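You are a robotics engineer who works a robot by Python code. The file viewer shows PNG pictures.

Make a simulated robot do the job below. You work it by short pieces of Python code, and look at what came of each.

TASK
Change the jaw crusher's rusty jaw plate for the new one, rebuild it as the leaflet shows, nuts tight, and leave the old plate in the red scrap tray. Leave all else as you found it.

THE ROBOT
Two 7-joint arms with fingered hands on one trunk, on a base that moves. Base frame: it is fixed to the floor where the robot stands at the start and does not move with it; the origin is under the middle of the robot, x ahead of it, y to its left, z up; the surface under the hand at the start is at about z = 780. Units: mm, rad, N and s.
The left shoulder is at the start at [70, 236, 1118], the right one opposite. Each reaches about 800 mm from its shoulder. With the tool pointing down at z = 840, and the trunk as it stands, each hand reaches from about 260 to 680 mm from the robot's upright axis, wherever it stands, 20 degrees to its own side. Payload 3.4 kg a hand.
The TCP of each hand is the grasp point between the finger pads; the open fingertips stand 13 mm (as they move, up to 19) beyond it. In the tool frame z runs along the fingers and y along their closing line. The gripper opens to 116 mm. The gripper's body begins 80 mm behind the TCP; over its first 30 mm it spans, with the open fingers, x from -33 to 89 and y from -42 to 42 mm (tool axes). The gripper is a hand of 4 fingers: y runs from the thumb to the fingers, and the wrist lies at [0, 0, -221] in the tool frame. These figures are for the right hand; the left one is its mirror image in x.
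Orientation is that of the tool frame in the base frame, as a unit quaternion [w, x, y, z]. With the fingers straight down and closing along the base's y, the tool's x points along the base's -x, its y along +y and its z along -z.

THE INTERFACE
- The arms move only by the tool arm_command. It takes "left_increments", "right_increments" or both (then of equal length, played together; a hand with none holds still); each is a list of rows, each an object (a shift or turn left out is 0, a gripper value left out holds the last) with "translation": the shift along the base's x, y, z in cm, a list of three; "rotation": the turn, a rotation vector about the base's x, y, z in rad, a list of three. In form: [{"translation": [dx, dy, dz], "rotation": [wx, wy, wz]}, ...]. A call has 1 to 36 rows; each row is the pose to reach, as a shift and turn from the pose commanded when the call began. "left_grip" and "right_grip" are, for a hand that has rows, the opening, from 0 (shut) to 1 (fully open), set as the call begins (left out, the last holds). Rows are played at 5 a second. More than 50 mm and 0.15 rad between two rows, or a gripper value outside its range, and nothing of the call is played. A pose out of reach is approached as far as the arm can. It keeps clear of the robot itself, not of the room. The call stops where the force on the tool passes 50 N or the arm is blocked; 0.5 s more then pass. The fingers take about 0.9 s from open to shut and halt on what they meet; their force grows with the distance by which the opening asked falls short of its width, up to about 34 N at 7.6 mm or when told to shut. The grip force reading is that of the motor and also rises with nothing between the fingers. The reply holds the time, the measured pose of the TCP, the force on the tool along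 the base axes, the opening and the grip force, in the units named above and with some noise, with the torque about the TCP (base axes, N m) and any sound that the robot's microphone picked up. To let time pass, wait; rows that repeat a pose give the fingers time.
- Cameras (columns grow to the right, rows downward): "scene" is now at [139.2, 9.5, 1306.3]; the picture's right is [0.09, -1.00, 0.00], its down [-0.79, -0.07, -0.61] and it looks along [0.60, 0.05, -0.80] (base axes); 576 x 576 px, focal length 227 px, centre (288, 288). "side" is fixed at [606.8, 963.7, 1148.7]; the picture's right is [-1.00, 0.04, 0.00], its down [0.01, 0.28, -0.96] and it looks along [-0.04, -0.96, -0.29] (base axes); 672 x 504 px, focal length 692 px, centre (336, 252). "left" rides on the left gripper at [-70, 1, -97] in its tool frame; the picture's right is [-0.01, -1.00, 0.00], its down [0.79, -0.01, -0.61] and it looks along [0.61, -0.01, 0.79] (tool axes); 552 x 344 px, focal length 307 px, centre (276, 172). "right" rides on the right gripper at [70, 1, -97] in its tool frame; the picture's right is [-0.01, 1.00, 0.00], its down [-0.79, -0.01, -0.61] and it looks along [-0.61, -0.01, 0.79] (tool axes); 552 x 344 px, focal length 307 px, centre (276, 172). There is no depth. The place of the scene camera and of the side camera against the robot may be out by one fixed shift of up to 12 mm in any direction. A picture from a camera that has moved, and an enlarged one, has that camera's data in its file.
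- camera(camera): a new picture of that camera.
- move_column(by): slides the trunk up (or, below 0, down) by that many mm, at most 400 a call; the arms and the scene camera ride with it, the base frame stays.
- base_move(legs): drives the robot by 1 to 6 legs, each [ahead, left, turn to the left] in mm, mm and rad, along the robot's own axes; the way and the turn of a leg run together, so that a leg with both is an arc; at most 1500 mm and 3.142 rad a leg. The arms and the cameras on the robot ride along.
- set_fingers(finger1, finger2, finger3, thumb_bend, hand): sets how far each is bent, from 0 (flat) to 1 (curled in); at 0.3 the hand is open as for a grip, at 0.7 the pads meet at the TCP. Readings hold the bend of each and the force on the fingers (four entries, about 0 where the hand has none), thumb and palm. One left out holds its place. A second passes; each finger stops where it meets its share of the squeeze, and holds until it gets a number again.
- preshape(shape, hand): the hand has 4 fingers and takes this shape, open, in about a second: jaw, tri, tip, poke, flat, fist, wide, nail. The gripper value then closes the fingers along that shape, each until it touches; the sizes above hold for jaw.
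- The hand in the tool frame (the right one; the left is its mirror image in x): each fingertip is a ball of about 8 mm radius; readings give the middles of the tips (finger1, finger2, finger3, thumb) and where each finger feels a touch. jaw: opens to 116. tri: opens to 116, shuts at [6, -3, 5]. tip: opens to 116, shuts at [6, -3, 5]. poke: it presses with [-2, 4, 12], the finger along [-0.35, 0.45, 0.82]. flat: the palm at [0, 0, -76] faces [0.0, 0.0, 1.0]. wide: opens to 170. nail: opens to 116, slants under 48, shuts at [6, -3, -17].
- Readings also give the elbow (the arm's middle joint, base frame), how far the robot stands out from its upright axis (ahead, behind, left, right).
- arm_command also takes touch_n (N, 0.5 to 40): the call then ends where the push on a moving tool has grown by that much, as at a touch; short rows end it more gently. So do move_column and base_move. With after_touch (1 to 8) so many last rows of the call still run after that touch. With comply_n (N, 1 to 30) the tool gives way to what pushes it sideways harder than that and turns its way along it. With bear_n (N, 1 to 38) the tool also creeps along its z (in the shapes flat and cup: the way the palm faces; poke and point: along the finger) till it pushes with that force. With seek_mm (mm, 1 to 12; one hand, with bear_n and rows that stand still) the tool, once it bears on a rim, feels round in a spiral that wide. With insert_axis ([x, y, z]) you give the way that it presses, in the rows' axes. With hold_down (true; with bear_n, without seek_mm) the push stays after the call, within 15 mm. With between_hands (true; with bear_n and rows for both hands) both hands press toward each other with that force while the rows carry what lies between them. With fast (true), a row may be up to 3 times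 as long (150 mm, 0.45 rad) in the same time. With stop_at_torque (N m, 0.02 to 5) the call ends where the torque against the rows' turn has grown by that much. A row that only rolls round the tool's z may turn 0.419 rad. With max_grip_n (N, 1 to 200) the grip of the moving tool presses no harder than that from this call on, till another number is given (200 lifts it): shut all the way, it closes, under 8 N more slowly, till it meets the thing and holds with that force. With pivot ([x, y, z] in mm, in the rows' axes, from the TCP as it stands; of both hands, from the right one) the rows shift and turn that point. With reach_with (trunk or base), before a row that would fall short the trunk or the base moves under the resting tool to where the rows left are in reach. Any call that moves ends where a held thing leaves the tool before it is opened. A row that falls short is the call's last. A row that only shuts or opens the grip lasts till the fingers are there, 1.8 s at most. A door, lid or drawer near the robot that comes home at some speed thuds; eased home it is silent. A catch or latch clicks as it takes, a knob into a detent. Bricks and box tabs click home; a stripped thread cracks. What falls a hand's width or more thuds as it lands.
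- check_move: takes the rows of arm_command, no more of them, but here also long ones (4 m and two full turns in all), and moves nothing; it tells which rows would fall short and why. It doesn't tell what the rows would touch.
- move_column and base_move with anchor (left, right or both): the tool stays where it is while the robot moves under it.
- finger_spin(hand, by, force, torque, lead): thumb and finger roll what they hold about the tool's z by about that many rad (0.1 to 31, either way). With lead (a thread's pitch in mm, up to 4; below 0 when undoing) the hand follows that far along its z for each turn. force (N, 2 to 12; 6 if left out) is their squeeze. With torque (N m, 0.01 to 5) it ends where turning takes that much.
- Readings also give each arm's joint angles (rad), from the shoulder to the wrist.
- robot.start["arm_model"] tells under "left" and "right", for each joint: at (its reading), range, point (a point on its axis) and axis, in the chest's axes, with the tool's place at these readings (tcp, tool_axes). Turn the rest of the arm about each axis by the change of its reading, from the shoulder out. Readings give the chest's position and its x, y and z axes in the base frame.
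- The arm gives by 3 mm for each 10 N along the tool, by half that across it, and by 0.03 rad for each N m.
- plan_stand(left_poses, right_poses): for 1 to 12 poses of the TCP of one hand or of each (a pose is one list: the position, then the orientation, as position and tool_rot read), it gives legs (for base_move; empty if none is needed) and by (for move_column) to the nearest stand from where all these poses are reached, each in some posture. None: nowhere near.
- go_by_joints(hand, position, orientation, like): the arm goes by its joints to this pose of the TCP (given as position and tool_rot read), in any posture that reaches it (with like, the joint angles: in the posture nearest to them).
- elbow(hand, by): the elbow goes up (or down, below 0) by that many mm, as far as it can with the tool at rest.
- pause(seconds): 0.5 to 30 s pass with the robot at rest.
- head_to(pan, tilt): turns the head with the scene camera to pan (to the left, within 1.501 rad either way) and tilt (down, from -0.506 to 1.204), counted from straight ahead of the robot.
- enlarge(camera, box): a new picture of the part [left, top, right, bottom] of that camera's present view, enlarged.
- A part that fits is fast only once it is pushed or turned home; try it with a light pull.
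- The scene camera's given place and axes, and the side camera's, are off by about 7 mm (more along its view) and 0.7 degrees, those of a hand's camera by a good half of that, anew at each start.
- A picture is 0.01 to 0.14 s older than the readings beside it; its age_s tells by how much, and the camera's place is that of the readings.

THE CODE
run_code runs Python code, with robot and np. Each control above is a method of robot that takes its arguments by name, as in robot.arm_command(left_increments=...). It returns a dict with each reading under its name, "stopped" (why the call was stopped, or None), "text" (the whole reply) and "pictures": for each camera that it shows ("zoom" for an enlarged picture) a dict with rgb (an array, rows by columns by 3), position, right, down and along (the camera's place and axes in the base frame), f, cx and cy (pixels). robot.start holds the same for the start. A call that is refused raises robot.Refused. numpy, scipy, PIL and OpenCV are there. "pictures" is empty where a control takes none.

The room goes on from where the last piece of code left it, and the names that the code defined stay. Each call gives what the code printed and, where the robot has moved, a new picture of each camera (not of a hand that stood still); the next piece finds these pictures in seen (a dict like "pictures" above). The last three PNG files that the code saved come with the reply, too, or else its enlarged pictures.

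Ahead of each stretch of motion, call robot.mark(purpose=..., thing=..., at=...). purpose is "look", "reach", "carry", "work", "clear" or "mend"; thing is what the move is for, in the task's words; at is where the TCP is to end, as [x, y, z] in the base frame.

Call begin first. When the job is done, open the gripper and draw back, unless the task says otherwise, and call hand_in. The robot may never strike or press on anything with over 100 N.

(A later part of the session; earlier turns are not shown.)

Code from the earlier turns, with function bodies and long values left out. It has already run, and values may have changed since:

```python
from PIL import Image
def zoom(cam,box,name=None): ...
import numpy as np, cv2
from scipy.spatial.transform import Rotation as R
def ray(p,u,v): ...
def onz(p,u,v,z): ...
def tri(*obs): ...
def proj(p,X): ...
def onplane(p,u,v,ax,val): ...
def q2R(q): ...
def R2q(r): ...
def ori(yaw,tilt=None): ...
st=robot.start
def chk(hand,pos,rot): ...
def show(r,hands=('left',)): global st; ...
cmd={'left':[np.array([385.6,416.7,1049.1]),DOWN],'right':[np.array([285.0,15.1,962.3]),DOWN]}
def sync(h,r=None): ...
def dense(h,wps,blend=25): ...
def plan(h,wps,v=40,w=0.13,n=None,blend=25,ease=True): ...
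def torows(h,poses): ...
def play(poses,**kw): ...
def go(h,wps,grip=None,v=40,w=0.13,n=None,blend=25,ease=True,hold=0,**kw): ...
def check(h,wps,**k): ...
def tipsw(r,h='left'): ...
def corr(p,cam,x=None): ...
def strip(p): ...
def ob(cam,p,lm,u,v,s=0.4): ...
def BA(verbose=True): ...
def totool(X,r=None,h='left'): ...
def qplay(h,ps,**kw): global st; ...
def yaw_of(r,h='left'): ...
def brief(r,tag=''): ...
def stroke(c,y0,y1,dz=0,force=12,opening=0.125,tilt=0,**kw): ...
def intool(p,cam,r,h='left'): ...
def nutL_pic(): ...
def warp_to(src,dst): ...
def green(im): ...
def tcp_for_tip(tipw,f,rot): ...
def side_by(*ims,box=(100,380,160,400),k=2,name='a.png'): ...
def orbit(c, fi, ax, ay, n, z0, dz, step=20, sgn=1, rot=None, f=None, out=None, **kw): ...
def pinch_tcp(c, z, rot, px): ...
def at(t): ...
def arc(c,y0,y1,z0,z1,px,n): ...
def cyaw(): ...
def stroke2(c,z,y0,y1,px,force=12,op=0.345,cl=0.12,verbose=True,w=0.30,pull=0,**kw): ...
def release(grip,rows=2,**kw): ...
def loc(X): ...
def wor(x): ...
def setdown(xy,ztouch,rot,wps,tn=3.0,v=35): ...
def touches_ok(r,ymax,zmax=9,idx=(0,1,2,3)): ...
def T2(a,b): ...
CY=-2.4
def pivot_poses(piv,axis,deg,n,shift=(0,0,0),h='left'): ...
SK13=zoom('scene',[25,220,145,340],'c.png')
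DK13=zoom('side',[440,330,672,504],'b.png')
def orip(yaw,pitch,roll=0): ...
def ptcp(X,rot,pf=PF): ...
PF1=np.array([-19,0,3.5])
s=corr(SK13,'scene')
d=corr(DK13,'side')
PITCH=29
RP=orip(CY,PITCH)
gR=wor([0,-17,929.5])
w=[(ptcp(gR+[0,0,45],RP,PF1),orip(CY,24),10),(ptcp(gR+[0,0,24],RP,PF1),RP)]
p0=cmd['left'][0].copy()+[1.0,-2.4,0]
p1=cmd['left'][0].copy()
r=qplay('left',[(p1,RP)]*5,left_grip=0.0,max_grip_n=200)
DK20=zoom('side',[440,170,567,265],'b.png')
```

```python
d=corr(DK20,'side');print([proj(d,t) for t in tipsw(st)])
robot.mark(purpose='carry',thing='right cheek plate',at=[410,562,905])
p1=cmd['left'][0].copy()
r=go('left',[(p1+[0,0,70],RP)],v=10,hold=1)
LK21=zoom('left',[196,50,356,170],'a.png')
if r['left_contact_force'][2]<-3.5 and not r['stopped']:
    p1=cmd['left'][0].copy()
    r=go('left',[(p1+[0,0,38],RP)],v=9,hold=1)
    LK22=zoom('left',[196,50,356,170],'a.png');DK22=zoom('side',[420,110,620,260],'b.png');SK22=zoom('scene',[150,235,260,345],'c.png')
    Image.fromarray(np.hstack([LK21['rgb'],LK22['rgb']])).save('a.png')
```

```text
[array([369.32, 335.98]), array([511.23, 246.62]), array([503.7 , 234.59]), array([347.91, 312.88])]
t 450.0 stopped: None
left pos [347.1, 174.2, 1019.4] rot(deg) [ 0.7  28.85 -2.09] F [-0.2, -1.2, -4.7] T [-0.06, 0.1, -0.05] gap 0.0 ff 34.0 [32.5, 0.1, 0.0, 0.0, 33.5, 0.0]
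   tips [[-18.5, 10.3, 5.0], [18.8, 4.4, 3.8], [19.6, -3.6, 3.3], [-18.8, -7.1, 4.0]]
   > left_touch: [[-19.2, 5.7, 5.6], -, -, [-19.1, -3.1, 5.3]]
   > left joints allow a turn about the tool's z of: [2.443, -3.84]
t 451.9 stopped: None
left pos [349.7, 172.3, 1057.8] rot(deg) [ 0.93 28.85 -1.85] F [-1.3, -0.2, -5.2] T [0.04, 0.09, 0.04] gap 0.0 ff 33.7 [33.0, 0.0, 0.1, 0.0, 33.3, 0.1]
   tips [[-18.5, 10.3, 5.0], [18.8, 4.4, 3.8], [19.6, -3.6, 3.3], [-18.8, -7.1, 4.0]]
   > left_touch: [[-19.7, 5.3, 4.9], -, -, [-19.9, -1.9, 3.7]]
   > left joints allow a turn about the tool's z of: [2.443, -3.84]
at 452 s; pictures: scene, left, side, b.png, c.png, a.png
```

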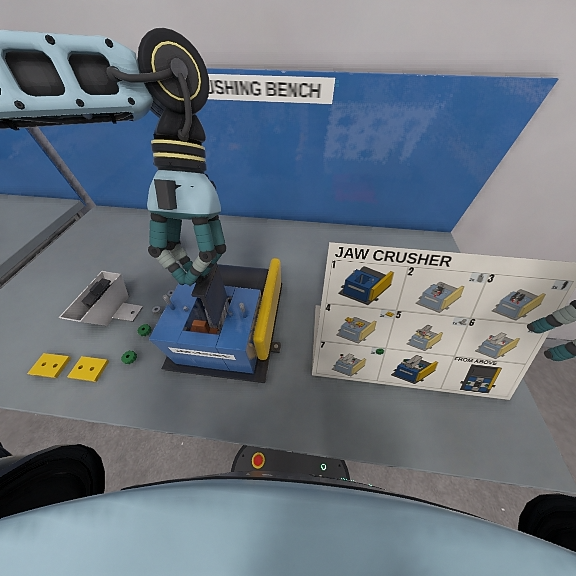

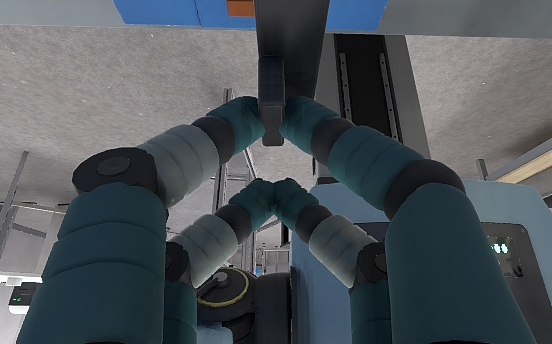

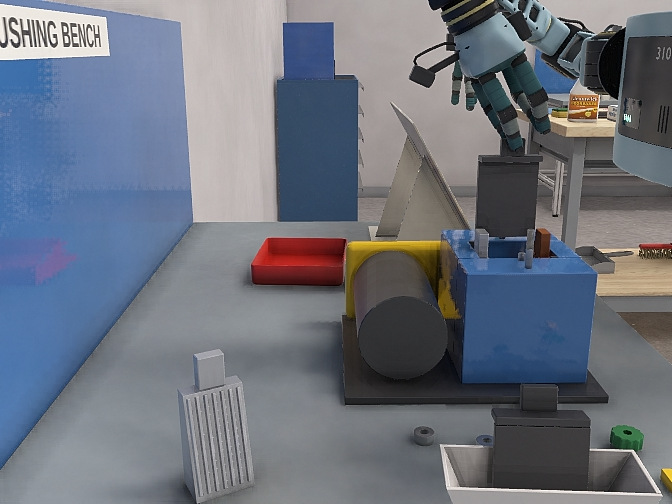

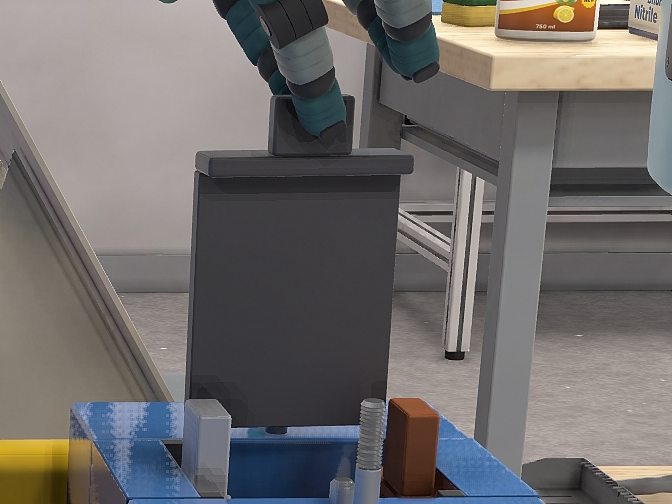

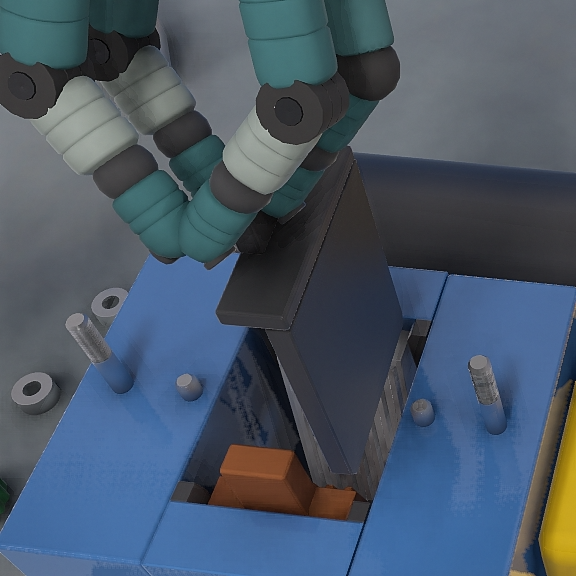

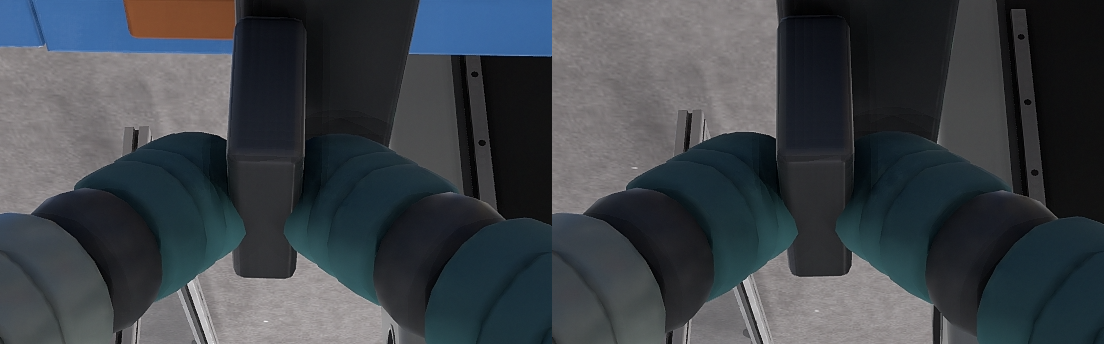

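```python
s=corr(SK22,'scene');d=corr(DK22,'side')
for n,o in dict(lipNI=[(s,217,311),(d,413,156)],footN=[(s,334,474),(d,378,425)]).items():
    X,e=tri(*o);print(n,loc(X),X-st['left_position'],e)
print('foot near inner/outer by scene at z',[loc(onz(s,u,v,927)) for u,v in[(333,474),(358,473)]],'lip',[loc(onz(s,u,v,1024.5)) for u,v in[(217,311),(291,316)]])
R6=orip(-6,PITCH)
p1=cmd['left'][0].copy()
t=ptcp([428,559,972],R6,PF1)
w=[(p1+[0,0,50],RP,20),([355,330,1108],RP,50),([t[0],t[1],1070],R6,40),(t,R6)]
c=check('left',w);print(c)
if 'every row' in c:
    r=go('left',w,v=28,hold=1)
    LK23=zoom('left',[196,50,356,170],'a.png');DK23=zoom('side',[420,300,672,504],'b.png');SK23=zoom('scene',[15,215,145,345],'c.png')
```

```text
lipNI [ -32.15  -13.96 1026.45] [-21.41   5.7  -31.35] [0.1, 0.1]
footN [-30.95 -22.64 927.56] [ -20.57   -3.03 -130.24] [0.5, 0.5]
foot near inner/outer by scene at z [array([-31.25, -21.93, 927.  ]), array([-29.78, -30.74, 927.  ])] lip [array([ -30.73,  -12.78, 1024.5 ]), array([ -29.87,  -35.12, 1024.5 ])]
every row is in reach
left fingertips at the last pose, as now bent (base frame): [[428.0, 569.0, 971.0], [394.0, 567.0, 990.0], [393.0, 558.0, 990.0], [426.0, 552.0, 972.0]]
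t 457.4 stopped: None
left pos [412.7, 561.0, 983.3] rot(deg) [ 1.51 28.97 -5.45] F [-1.1, 0.1, -5.7] T [0.06, 0.08, 0.0] gap 0.0 ff 34.3 [33.8, 0.0, 0.0, 0.0, 33.9, 0.0]
   tips [[-18.5, 10.3, 5.0], [18.8, 4.4, 3.8], [19.6, -3.6, 3.3], [-19.2, -7.3, 5.0]]
   > left_touch: [[-18.5, 6.3, 4.3], -, -, [-19.5, -3.5, 4.4]]
   > left joints allow a turn about the tool's z of: [1.047, -5.061]
at 457 s; pictures: scene, left, side, a.png, b.png, c.png
```

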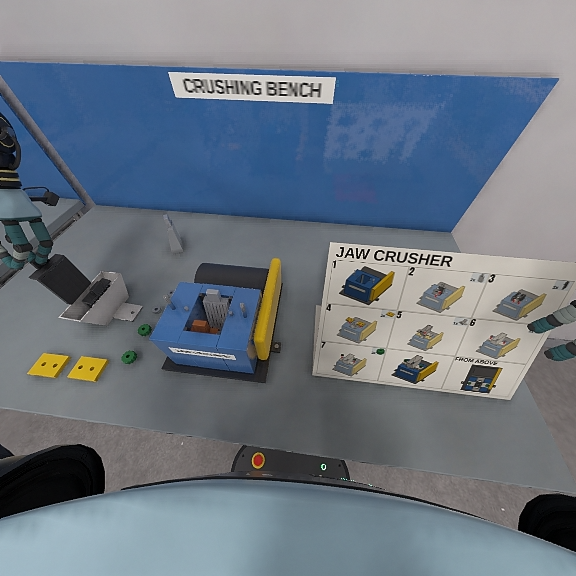

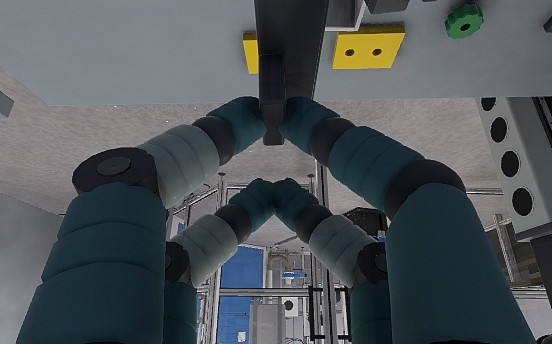

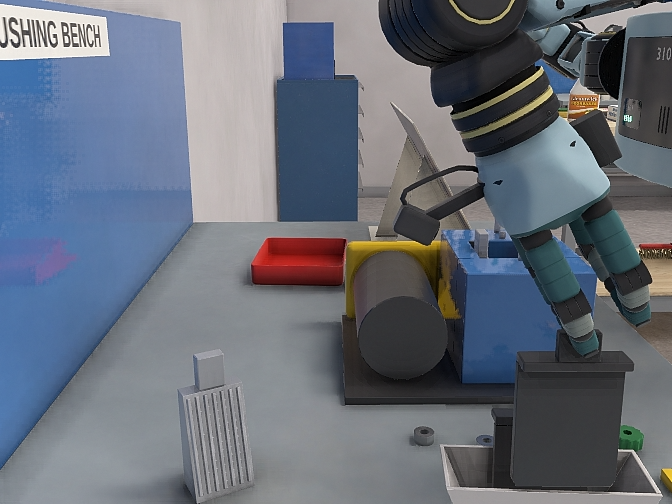

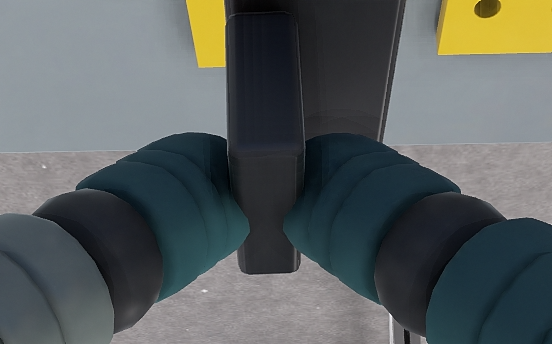

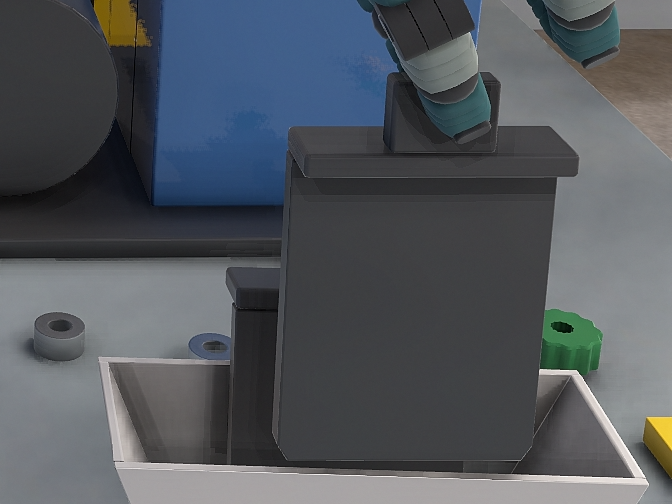

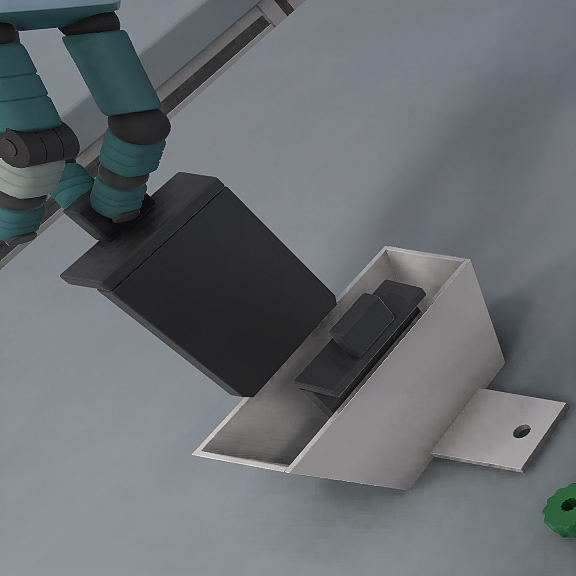

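```python
s=corr(SK23,'scene');d=corr(DK23,'side')
Q={}
for n,o in dict(lipNI=[(s,61,275),(d,578,158)],lipFO=[(s,213,176),(d,290,128)],footNI=[(s,234,396),(d,521,460)],hopNL=[(s,191,454),(d,648,484)],hopFL=[(s,385,246),(d,115,462)],hopFR=[(s,470,259),(d,98,357)],hopNR=[(s,289,472),(d,577,371)]).items():
    Q[n],e=tri(*o);print(n,Q[n],e)
ex=Q['hopFL']-Q['hopNL'];ex/=np.linalg.norm(ex);ey=np.cross([0,0,1],ex);hc2=(Q['hopFL']+Q['hopNL'])/2
for n in('lipNI','lipFO','footNI'): print(n,(Q[n]-hc2)@ex,(Q[n]-hc2)@ey,Q[n][2])
for u,v in[(285,460),(521,460)]:
    X=onz(d,u,v,Q['footNI'][2]);print((X-hc2)@ex,(X-hc2)@ey)
for u,v in[(234,396),(254,397),(333,306)]:
    X=onz(s,u,v,Q['footNI'][2]);print('scene',(X-hc2)@ex,(X-hc2)@ey)
```

```text
lipNI [394.64 569.72 952.84] [0.1, 0.1]
lipFO [463.21 545.47 951.73] [0.0, 0.0]
footNI [393.73 561.92 855.53] [1.3, 1.3]
hopNL [359.8  566.81 850.25] [0.5, 0.5]
hopFL [507.3  549.99 850.4 ] [0.5, 0.5]
hopFR [501.74 493.77 849.34] [0.1, 0.1]
hopNR [353.68 509.59 849.8 ] [0.2, 0.2]
lipNI -39.839250387370164 6.836726104844936 952.8373999820958
lipFO 31.036077392792972 -9.48771080882761 951.7285907192099
footNI -39.95700505646558 -1.0087581106919175 855.5309383018317
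27.61797574510087 2.945254526178097
-38.71041371874193 -1.3958817019017566
scene -41.167291565461724 -0.520710652979076
scene -39.66175357986587 -11.591214631474557
scene 23.512043337669354 -8.670707574976733
at 457 s; pictures: none, as the robot has not moved
```

```python
p1=cmd['left'][0].copy();pin=p1+cmd['left'][1].apply(PF1)
R10=orip(-10,PITCH)
pin2=pin-7.3*ey+3*ex
dz=Q['footNI'][2]-781
w=[(ptcp(pin2-[0,0,1],R10,PF1),R10,2),(ptcp(pin2-[0,0,dz-8],R10,PF1),R10)]
c=check('left',w+[(ptcp(pin2-[0,0,dz+2]+15*ey,R10,PF1),R10)]);print(dz,c)
if 'every row' in c:
    r=go('left',w,v=12)
    if not r['stopped']:
        r=go('left',[(cmd['left'][0]-[0,0,16],R10)],v=2.5,ease=False,touch_n=5)
    LK24=zoom('left',[196,50,356,170],'a.png');DK24=zoom('side',[420,300,672,504],'b.png');SK24=zoom('scene',[15,215,145,345],'c.png')
```

```text
74.53093830183172 every row is in reach
left fingertips at the last pose, as now bent (base frame): [[432.0, 576.0, 894.0], [399.0, 577.0, 914.0], [397.0, 568.0, 914.0], [429.0, 559.0, 894.0]]
t 459.8 stopped: None
left pos [415.1, 553.5, 918.1] rot(deg) [ 2.32 28.64 -9.86] F [0.1, 0.5, -4.0] T [0.06, 0.1, 0.0] gap 0.0 ff 34.3 [34.6, 0.1, 0.1, 0.0, 34.7, 0.1]
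   tips [[-18.5, 10.3, 5.0], [18.8, 4.4, 3.8], [19.6, -3.6, 3.3], [-19.2, -7.3, 5.0]]
   > left_touch: [[-19.5, 6.5, 4.4], -, -, [-18.8, -3.2, 3.4]]
   > left joints allow a turn about the tool's z of: [1.047, -5.061]
t 461.6 stopped: stopped in row 7 (left hand): the force on the tool changed by as much as was asked; the commanded pose now lies on the row's line, as far along as the tool got
left pos [415.3, 554.5, 909.6] rot(deg) [ 2.2  28.53 -9.86] F [-0.7, 0.4, -3.7] T [0.03, 0.06, 0.02] gap 0.0 ff 34.4 [33.8, 0.1, 0.1, 0.0, 33.8, 0.1]
   tips [[-18.5, 10.3, 5.0], [18.8, 4.4, 3.8], [19.6, -3.6, 3.3], [-17.7, -8.3, 4.4]]
   > left_touch: [[-18.9, 4.9, 5.3], -, -, [-18.5, -2.6, 5.9]]
   > left joints allow a turn about the tool's z of: [1.047, -5.061]
   > stopped in row 7 (left hand): the force on the tool changed by as much as was asked; the commanded pose now lies on the row's line, as far along as the tool got
at 462 s; pictures: scene, left, side, a.png, b.png, c.png
```

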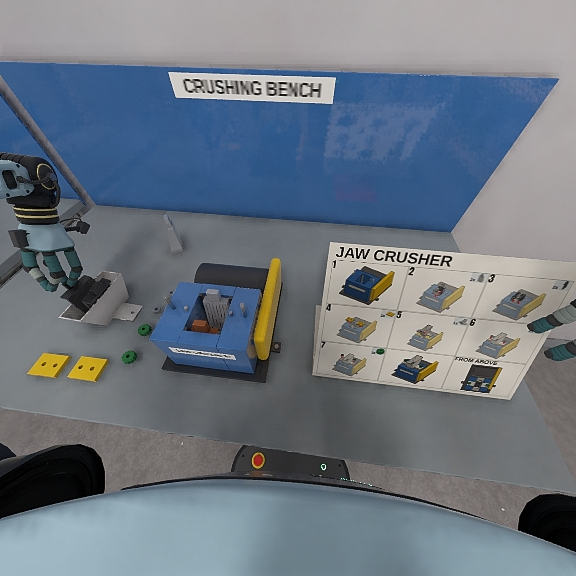

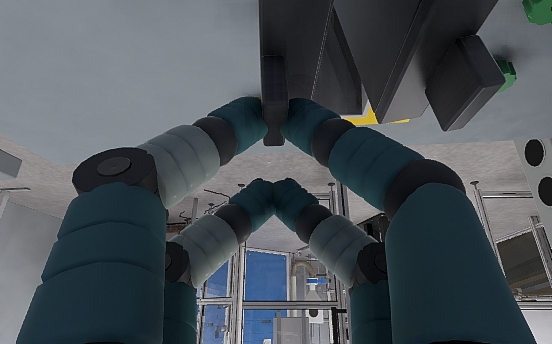

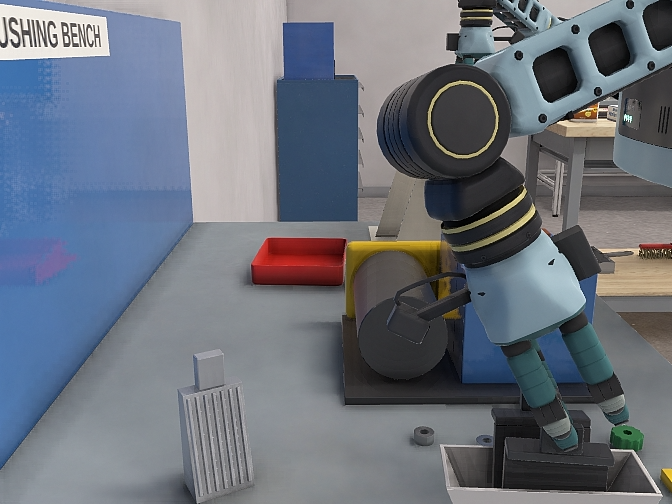

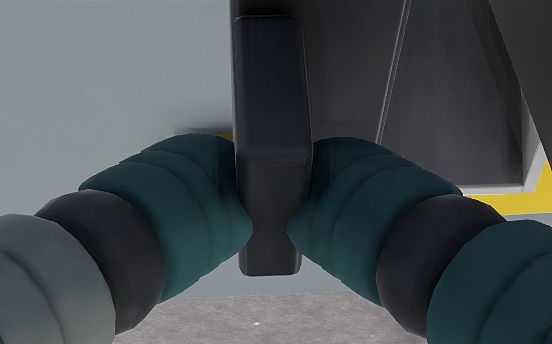

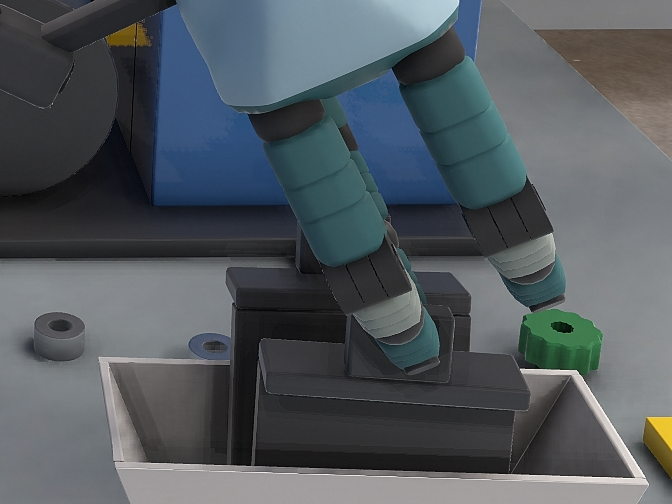

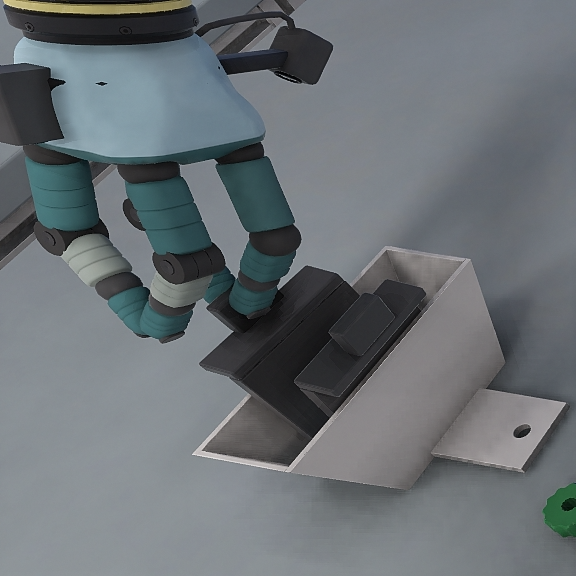

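```python
p1=cmd['left'][0].copy();r1=cmd['left'][1]
r=go('left',[(p1+[0,0,-1.6],r1,0),(p1+[0,0,-3.2]+14*ey,r1)],v=4,ease=False,hold=1)
DK25=zoom('side',[420,300,672,504],'b.png');SK25=zoom('scene',[15,215,145,345],'c.png')
```

```text
t 463.1 stopped: None
left pos [417.9, 566.0, 907.5] rot(deg) [ 1.97 28.39 -9.73] F [1.6, -1.2, 1.8] T [-0.09, -0.04, 0.0] gap 0.0 ff 33.9 [33.9, 0.1, 0.0, 0.0, 35.3, 0.0]
   tips [[-18.5, 10.3, 5.0], [18.8, 4.4, 3.8], [19.6, -3.6, 3.3], [-17.7, -6.9, 5.6]]
   > left_touch: [[-17.4, 4.8, 5.3], -, -, [-18.2, -2.8, 3.9]]
   > left joints allow a turn about the tool's z of: [0.873, -5.236]
at 463 s; pictures: scene, left, side, b.png, c.png
```

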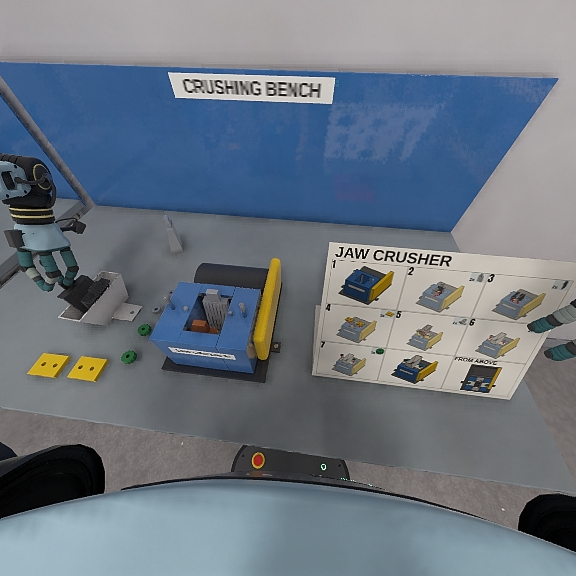

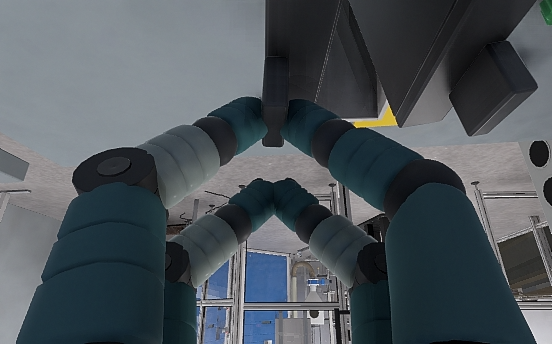

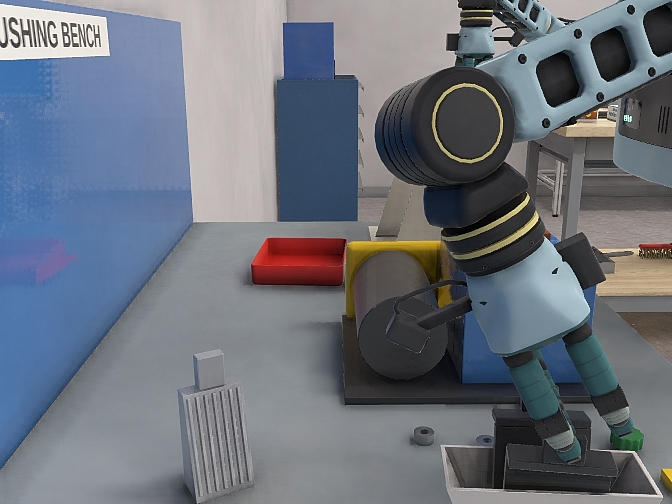

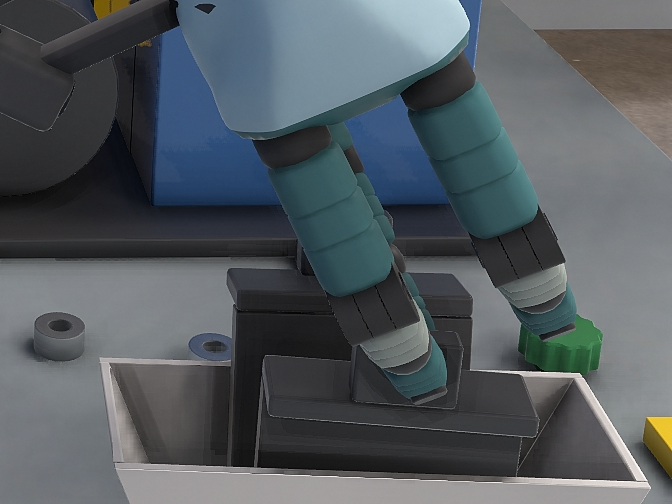

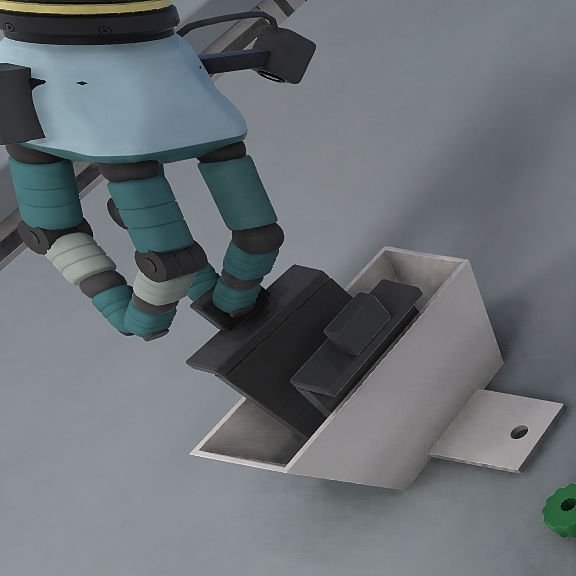

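```python
s=corr(SK25,'scene');d=corr(DK25,'side')
for n,o in dict(lipNI=[(s,186,362),(d,538,419)],lipFI=[(s,296,264),(d,268,400)],lipNO=[(s,216,370),(d,523,373)],lipFO=[(s,326,271),(d,262,356)],hopNL=[(s,189,454),(d,651,488)],hopFL=[(s,383,246),(d,116,464)]).items():
    Q[n],e=tri(*o);print(n,Q[n],e)
ex=Q['hopFL']-Q['hopNL'];ex/=np.linalg.norm(ex);ey=np.cross([0,0,1],ex);hc2=(Q['hopFL']+Q['hopNL'])/2
for n in('lipNI','lipFI','lipNO','lipFO'): print(n,(Q[n]-hc2)@ex,(Q[n]-hc2)@ey,Q[n][2])
A=onz(s,216,375,871);B=onz(s,305,441,830);print((A-hc2)@ex,(A-hc2)@ey)
# near outer edge of the plate, on the plane of the plate's near end
for u,v in[(218,377),(305,441)]:
    o,dd=ray(s,u,v);t=((hc2+ex*((Q['lipNO']-hc2)@ex)-o)@ex)/(dd@ex);X=o+t*dd;print((X-hc2)@ey,X[2])
```

```text
lipNI [398.41 574.78 877.93] [0.2, 0.2]
lipFI [468.44 561.22 877.1 ] [0.1, 0.1]
lipNO [393.98 554.33 878.96] [0.0, 0.0]
lipFO [464.25 540.26 877.71] [0.1, 0.1]
hopNL [359.76 568.21 849.98] [0.4, 0.4]
hopFL [507.29 551.05 850.52] [0.4, 0.4]
lipNI -36.532060330621405 10.997729317130565 877.9251054628934
lipFI 34.58995677794662 5.62130908095195 877.1020426452872
lipNO -38.56732717312356 -9.833948022207844 878.9624525269996
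lipFO 32.85586681456477 -15.687264176544195 877.707502730367
-37.75274261815568 -1.8555210080664484
-3.6375401457100964 870.7974204562884
-1.8392627043618548 804.5165761100711
at 463 s; pictures: none, as the robot has not moved
```

```python
p1,r1=cmd['left'];pin=p1+r1.apply(PF1)
Rn=R.from_rotvec([0,0,np.radians(4.5)])*r1
w=[(ptcp(pin+3.6*ey+[0,0,0.6],Rn,PF1),Rn)]
r=go('left',w,v=2,w=0.03,ease=False)
robot.mark(purpose='clear',thing='right cheek plate',at=[418,568,950])
r=release(0.17,rows=3)
DK26=zoom('side',[420,300,672,504],'b.png');SK26=zoom('scene',[15,215,145,345],'c.png')
```

```text
t 464.1 stopped: None
left pos [417.1, 570.0, 907.9] rot(deg) [ 1.16 28.61 -5.56] F [-1.3, -1.5, 2.3] T [-0.07, -0.02, 0.0] gap 0.0 ff 33.9 [33.9, 0.1, 0.1, 0.0, 35.0, 0.0]
   tips [[-18.5, 10.3, 5.0], [18.8, 4.4, 3.8], [19.6, -3.6, 3.3], [-17.7, -6.9, 5.6]]
   > left_touch: [[-18.2, 5.1, 4.5], -, -, [-17.9, -3.4, 5.8]]
   > left joints allow a turn about the tool's z of: [0.873, -5.061]
release t 467.1 [418.1 570.7 906.6] yaw -5.4 F [0.9, 0.2, -0.3] T [-0.02, -0.01, 0.0] gap 20.5 [0.0, 0.0, 0.0, 0.0, 0.0, 0.1]
at 467 s; pictures: scene, left, side, b.png, c.png
```

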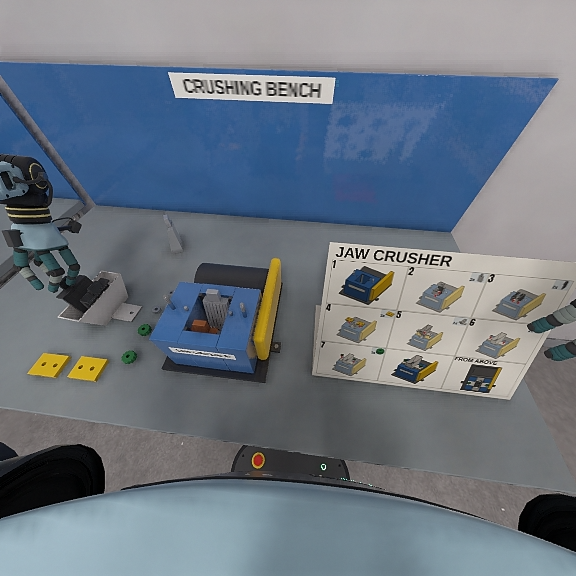

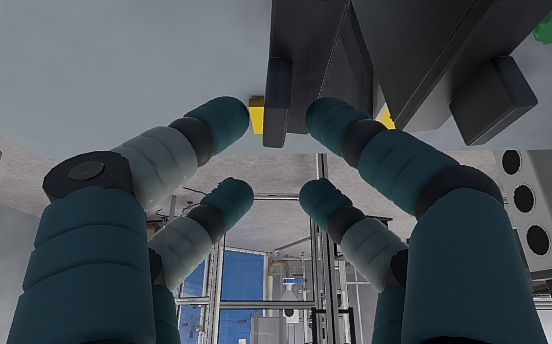

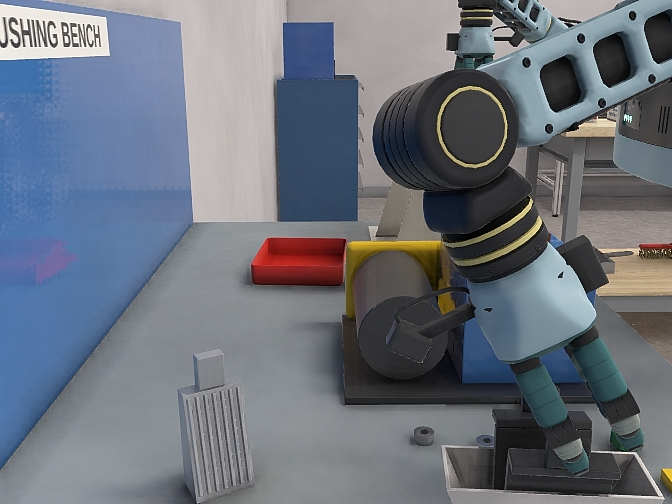

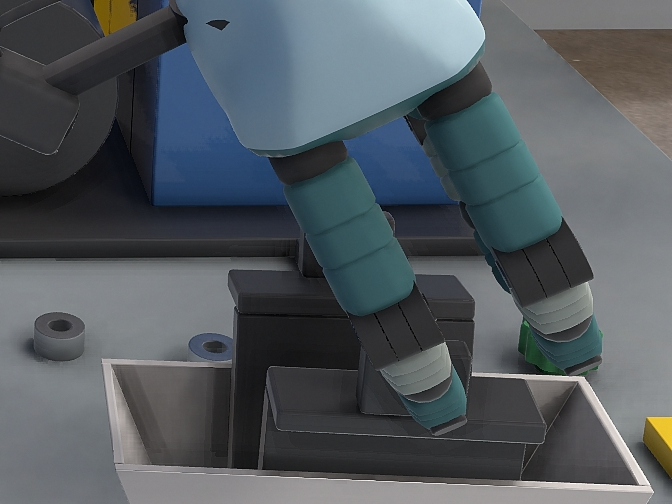

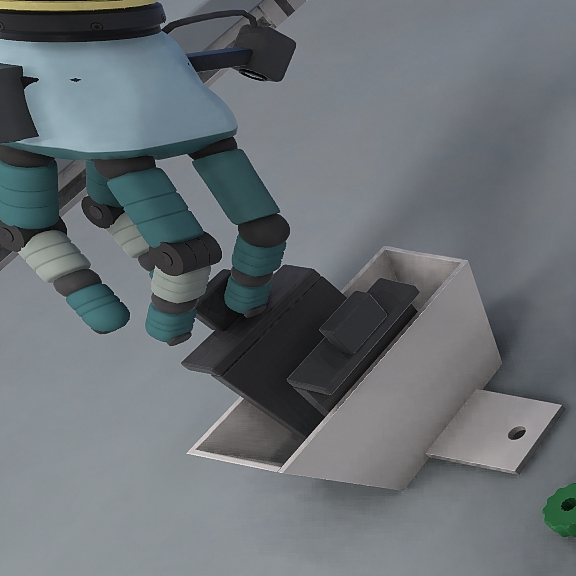

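```python
from PIL import Image
S=robot.camera(camera='scene')['pictures']['scene']
D=robot.camera(camera='side')['pictures']['side']
L=robot.camera(camera='left')['pictures']['left']
Image.fromarray(S['rgb']).resize((1152,1152),Image.LANCZOS).save('s.png')
Image.fromarray(D['rgb']).resize((1344,1008),Image.LANCZOS).save('d.png')
Image.fromarray(L['rgb']).resize((1104,688),Image.LANCZOS).save('l.png')
print(st['text'])
```

```text
time: 467.1
left_position: [418.1, 570.7, 906.6]
left_tool_rot: [-0.247, 0.046, 0.968, 0.01]
left_contact_force: [0.9, 0.2, -0.3]
left_mean force: [-0.08, -0.28, -0.49]
left_ft_torque: [-0.02, -0.01, 0.0]
left_finger_gap: 20.5
left_finger_force: 0.1
left_shape: tip
left_bend: [0.63, 0.64, 0.63, 0.63]
left_finger forces: [0.0, 0.0, 0.0, 0.0, 0.0, 0.1]
left_fingertips: [[-18.9, 18.3, 5.3], [19.3, 17.1, 4.3], [19.0, -17.2, 3.9], [-19.4, -17.7, 3.6]]
left_joint angles: [-1.133, 2.311, 0.356, 0.784, -0.922, 1.693, -2.032]
left_elbow: [255.2, 429.4, 1179.1]
right_position: [283.9, -366.8, 1049.9]
right_tool_rot: [-0.001, 0.0, 1.0, -0.001]
right_contact_force: [0.2, 0.7, -0.5]
right_mean force: [-0.15, -0.02, -0.09]
right_ft_torque: [0.01, -0.04, -0.01]
right_finger_gap: 115.9
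right_finger_force: 0.0
right_shape: jaw
right_bend: [0.3, 0.3, 0.3, 0.3]
right_finger forces: [0.0, 0.0, 0.1, 0.0, 0.0, 0.1]
right_fingertips: [[18.4, 66.2, 5.2], [-19.3, 66.2, 5.6], [-19.0, -65.6, 4.8], [19.4, -66.3, 4.7]]
right_joint angles: [1.546, 1.742, -0.97, 2.293, 1.979, -1.99, -0.932]
right_elbow: [45.3, -512.4, 1138.3]
left joints allow a turn about the tool's z of: [0.873, -5.061]
trunk travel left (down, up): [-628.0, 312.0]
robot x, y, heading: [-1.5, 0.0, 0.003]
stands out: [580.0, 263.0, 627.0, 577.0]
chest position: [1.6, 0.2, 1121.4]
chest axes: [[1.0, 0.0, -0.002], [0.0, 1.0, -0.0002], [0.002, 0.0002, 1.0]]
head pan, tilt: [0.089, 0.918]
at 467 s; pictures: s.png, d.png, l.png
```

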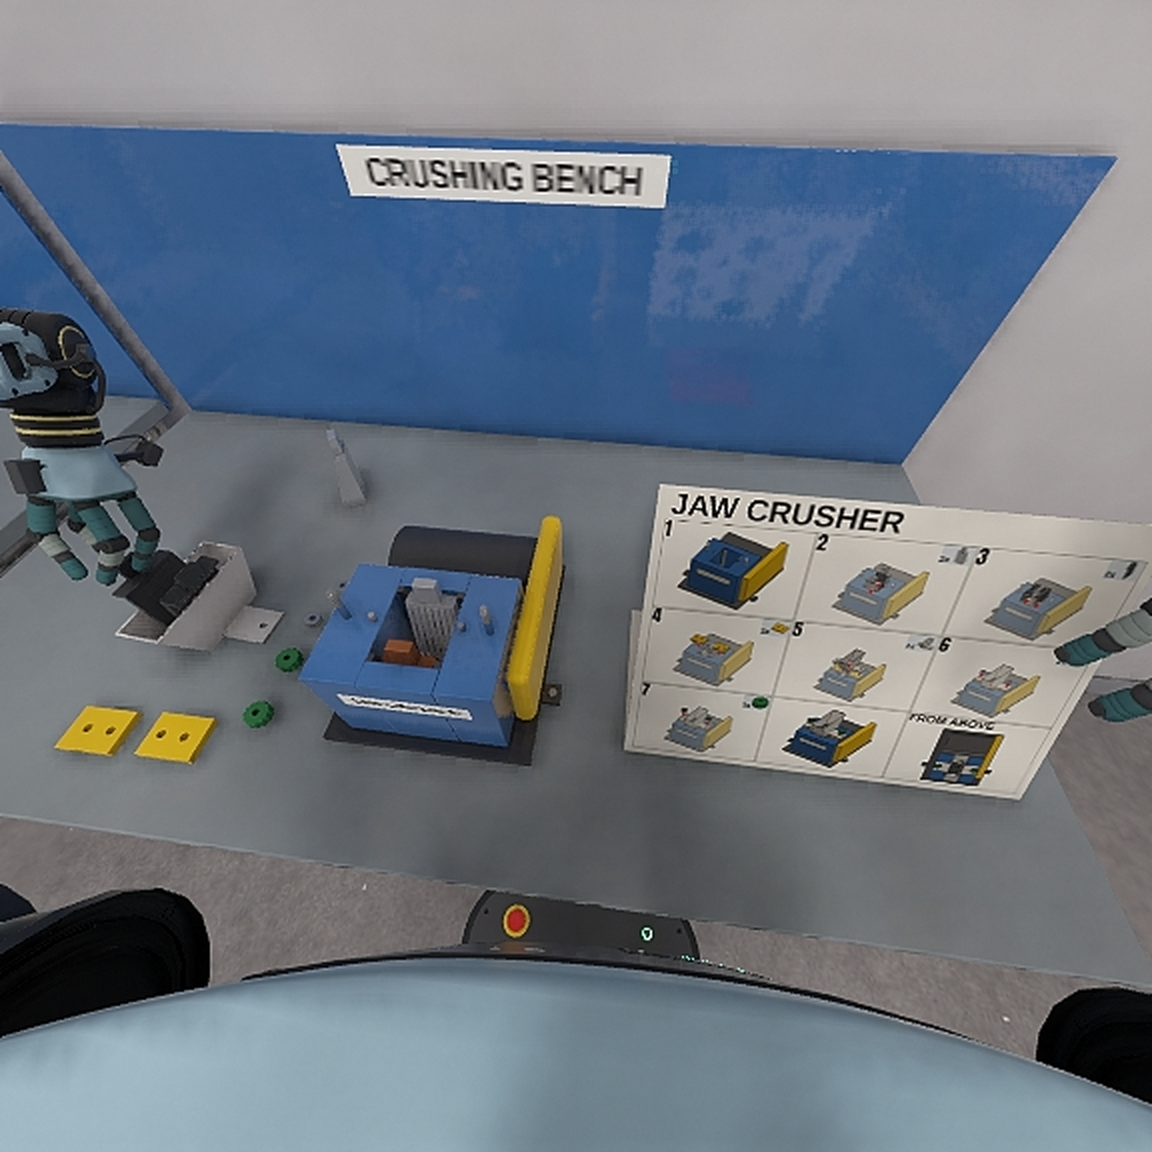

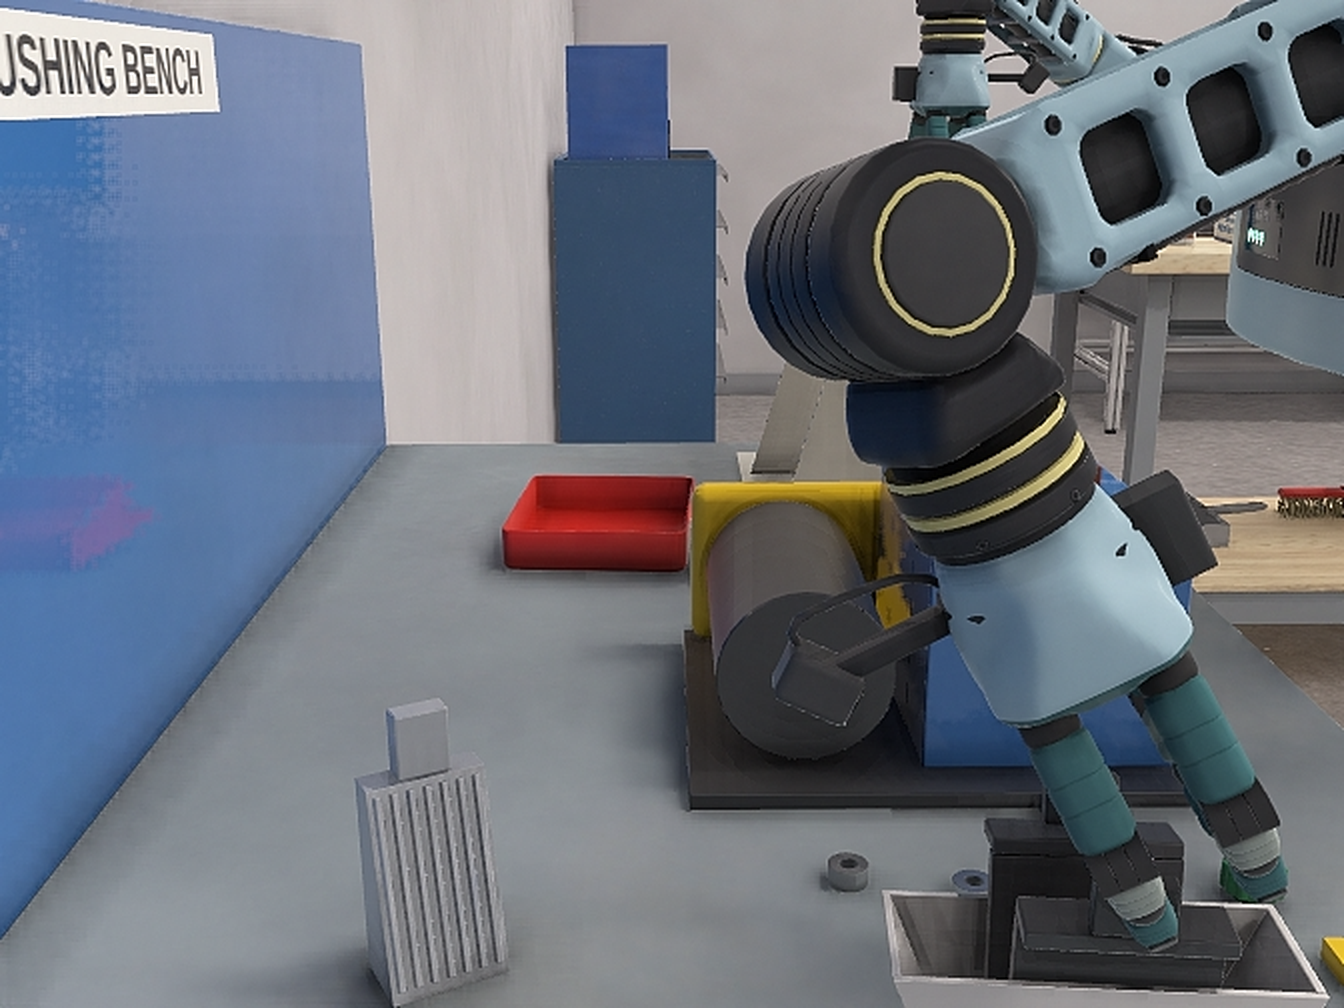

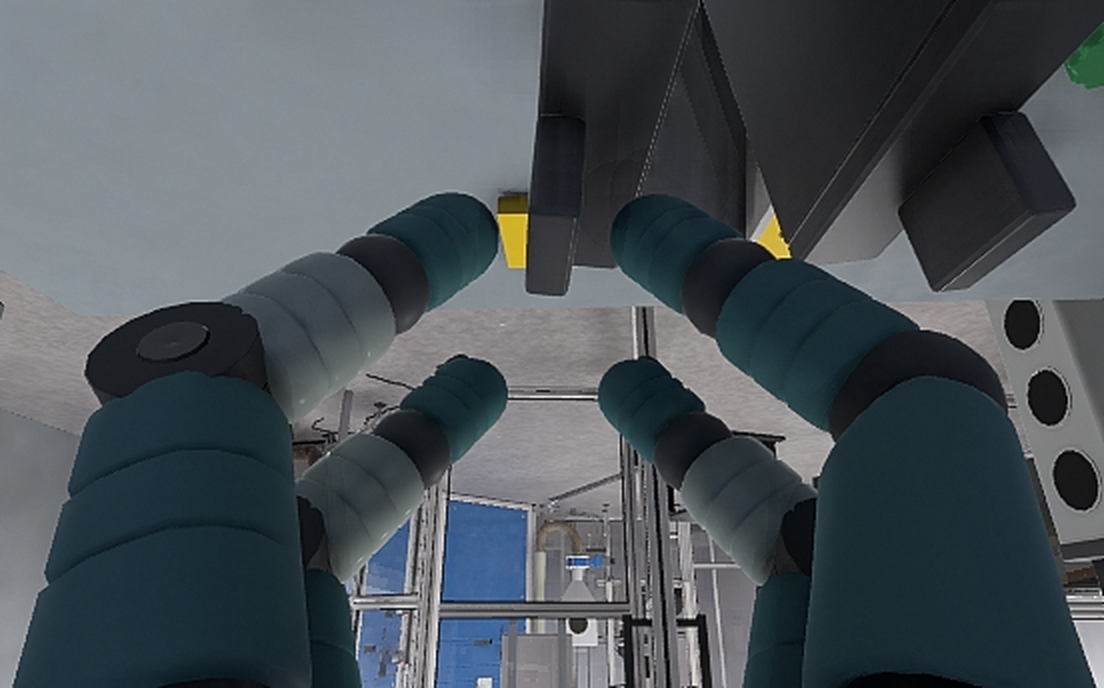

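```python
Z1=zoom('scene',[165,270,265,370],'z1.png')
Z2=zoom('side',[130,330,310,504],'z2.png')
Z3=zoom('side',[230,200,430,330],'z3.png')
print(Z1['rgb'].shape,Z2['rgb'].shape,Z3['rgb'].shape)
```

```text
(576, 576, 3) (504, 672, 3) (504, 672, 3)
at 467 s; pictures: z1.png, z2.png, z3.png
```

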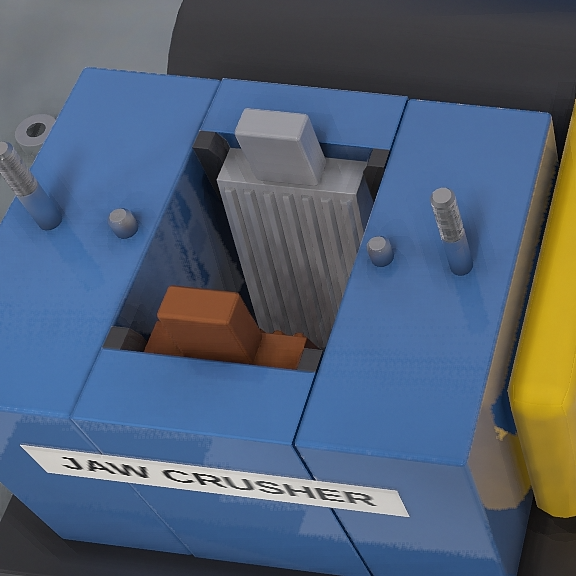

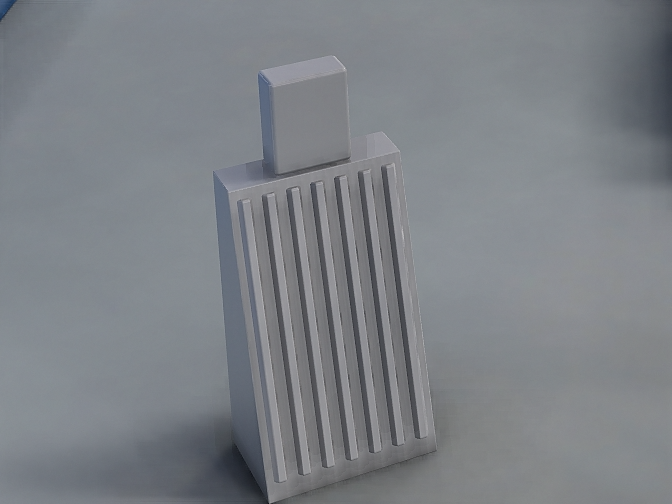

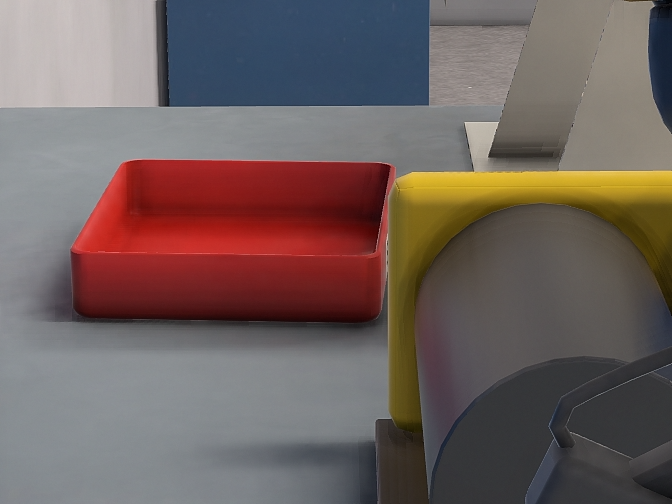

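```python
np.set_printoptions(precision=1,suppress=True)
c1=corr(Z1,'scene')
for n,(u,v) in dict(fl=(168,287),fr=(237,292),nl=(158,319),nr=(227,324),gfl=(246,109),gfr=(307,113),gnl=(236,135),gnr=(299,140)).items():
    print(n,loc(onz(c1,u,v,940))[:2])
Z4=zoom('scene',[140,200,200,260],'z4.png')
c2=corr(Z2,'side')
for n,(u,v,z) in dict(t_bl=(258,71,900),t_br=(333,55,900),t_fr=(347,69,900),t_fl=(272,85,900),b_fl=(270,504,781),b_fr=(438,450,781),b_bl=(233,445,781),s_bl=(213,171,873),s_br=(383,131,873),s_fr=(400,150,873),s_fl=(229,192,873)).items():
    print(n,onz(c2,u,v,z))
c3=corr(Z3,'side')
for n,(u,v,z) in dict(bl=(74,319,781),br=(382,321,781)).items(): print('tray',n,onz(c3,u,v,z))
m=robot.start['arm_model']
for h in m:
    print(h,{k:(v if k!='joints' else None) for k,v in m[h].items()} if isinstance(m[h],dict) else m[h])
```

```text
fl [-31.   12.4]
fr [-30.1 -10.3]
nl [-42.5  11.2]
nr [-41.5 -11. ]
gfl [41.4 11.6]
gfr [ 42.3 -10.4]
gnl [30.  11.3]
gnr [ 30.5 -11.3]
t_bl [701.  426.9 900. ]
t_br [680.5 416.8 900. ]
t_fr [675.3 426.8 900. ]
t_fl [695.6 436.6 900. ]
b_fl [698.9 465.7 781. ]
b_fr [651.9 442.2 781. ]
b_bl [714.2 436.7 781. ]
s_bl [714.2 436.4 873. ]
s_br [667.2 413.1 873. ]
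s_fr [661.  425.8 873. ]
s_fl [707.5 449.3 873. ]
tray bl [691.7 -90.7 781. ]
tray br [544.5 -80.5 781. ]
left {'at': [0.10071, 2.24484, -0.05114, 1.85511, -0.90652, 1.45316, -1.37933], 'range': [[-1.15192, 2.96706], [-0.40143, 2.56563], [-2.56563, 2.56563], [0.03491, 2.51327], [-2.86234, 2.86234], [-2.00713, 2.00713], [-3.00197, 3.00197]], 'point': [[67.7, 167.7, 0.5], [67.7, 234.6, 0.5], [62.4, 298.6, 51.6], [78.8, 449.0, 172.4], [179.8, 452.4, 179.0], [381.1, 413.5, 155.4], [381.3, 413.6, 100.4]], 'axis': [[0.0, -1.0, -0.0013], [0.9947, -0.0001, 0.1027], [0.0641, -0.7805, -0.6219], [0.0292, 0.6244, -0.7806], [-0.9754, 0.1884, 0.1142], [0.1899, 0.9818, 0.0026], [-0.0036, -0.0019, 1.0]], 'slides': [False, False, False, False, False, False, False], 'tcp': [381.9, 413.9, -66.0], 'tool_axes': [[-1.0, -0.0003, -0.0036], [-0.0003, 1.0, 0.0019], [0.0036, 0.0019, -1.0]]}
right {'at': [1.62909, 0.2707, -1.39033, 2.11412, 1.72037, -1.7085, 0.28746], 'range': [[-1.15192, 2.96706], [-0.40143, 2.56563], [-2.56563, 2.56563], [0.03491, 2.51327], [-2.86234, 2.86234], [-2.00713, 2.00713], [-3.00197, 3.00197]], 'point': [[67.7, -170.7, 0.0], [67.7, -237.6, -0.1], [146.6, -259.5, 4.6], [338.0, -283.6, 21.3], [337.9, -183.9, 39.1], [279.8, 12.1, 67.6], [279.9, 12.2, 12.6]], 'axis': [[0.0, -1.0, -0.0013], [0.0603, 0.0013, -0.9982], [0.9618, -0.2675, 0.0577], [-0.1072, -0.1743, 0.9788], [-0.2818, 0.9495, 0.1382], [0.9588, 0.2841, 0.0033], [0.0029, 0.0019, -1.0]], 'slides': [False, False, False, False, False, False, False], 'tcp': [280.4, 12.5, -153.8], 'tool_axes': [[-1.0, -0.0006, -0.0029], [-0.0007, 1.0, 0.0019], [0.0029, 0.0019, -1.0]]}
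at 467 s; pictures: z4.png
```

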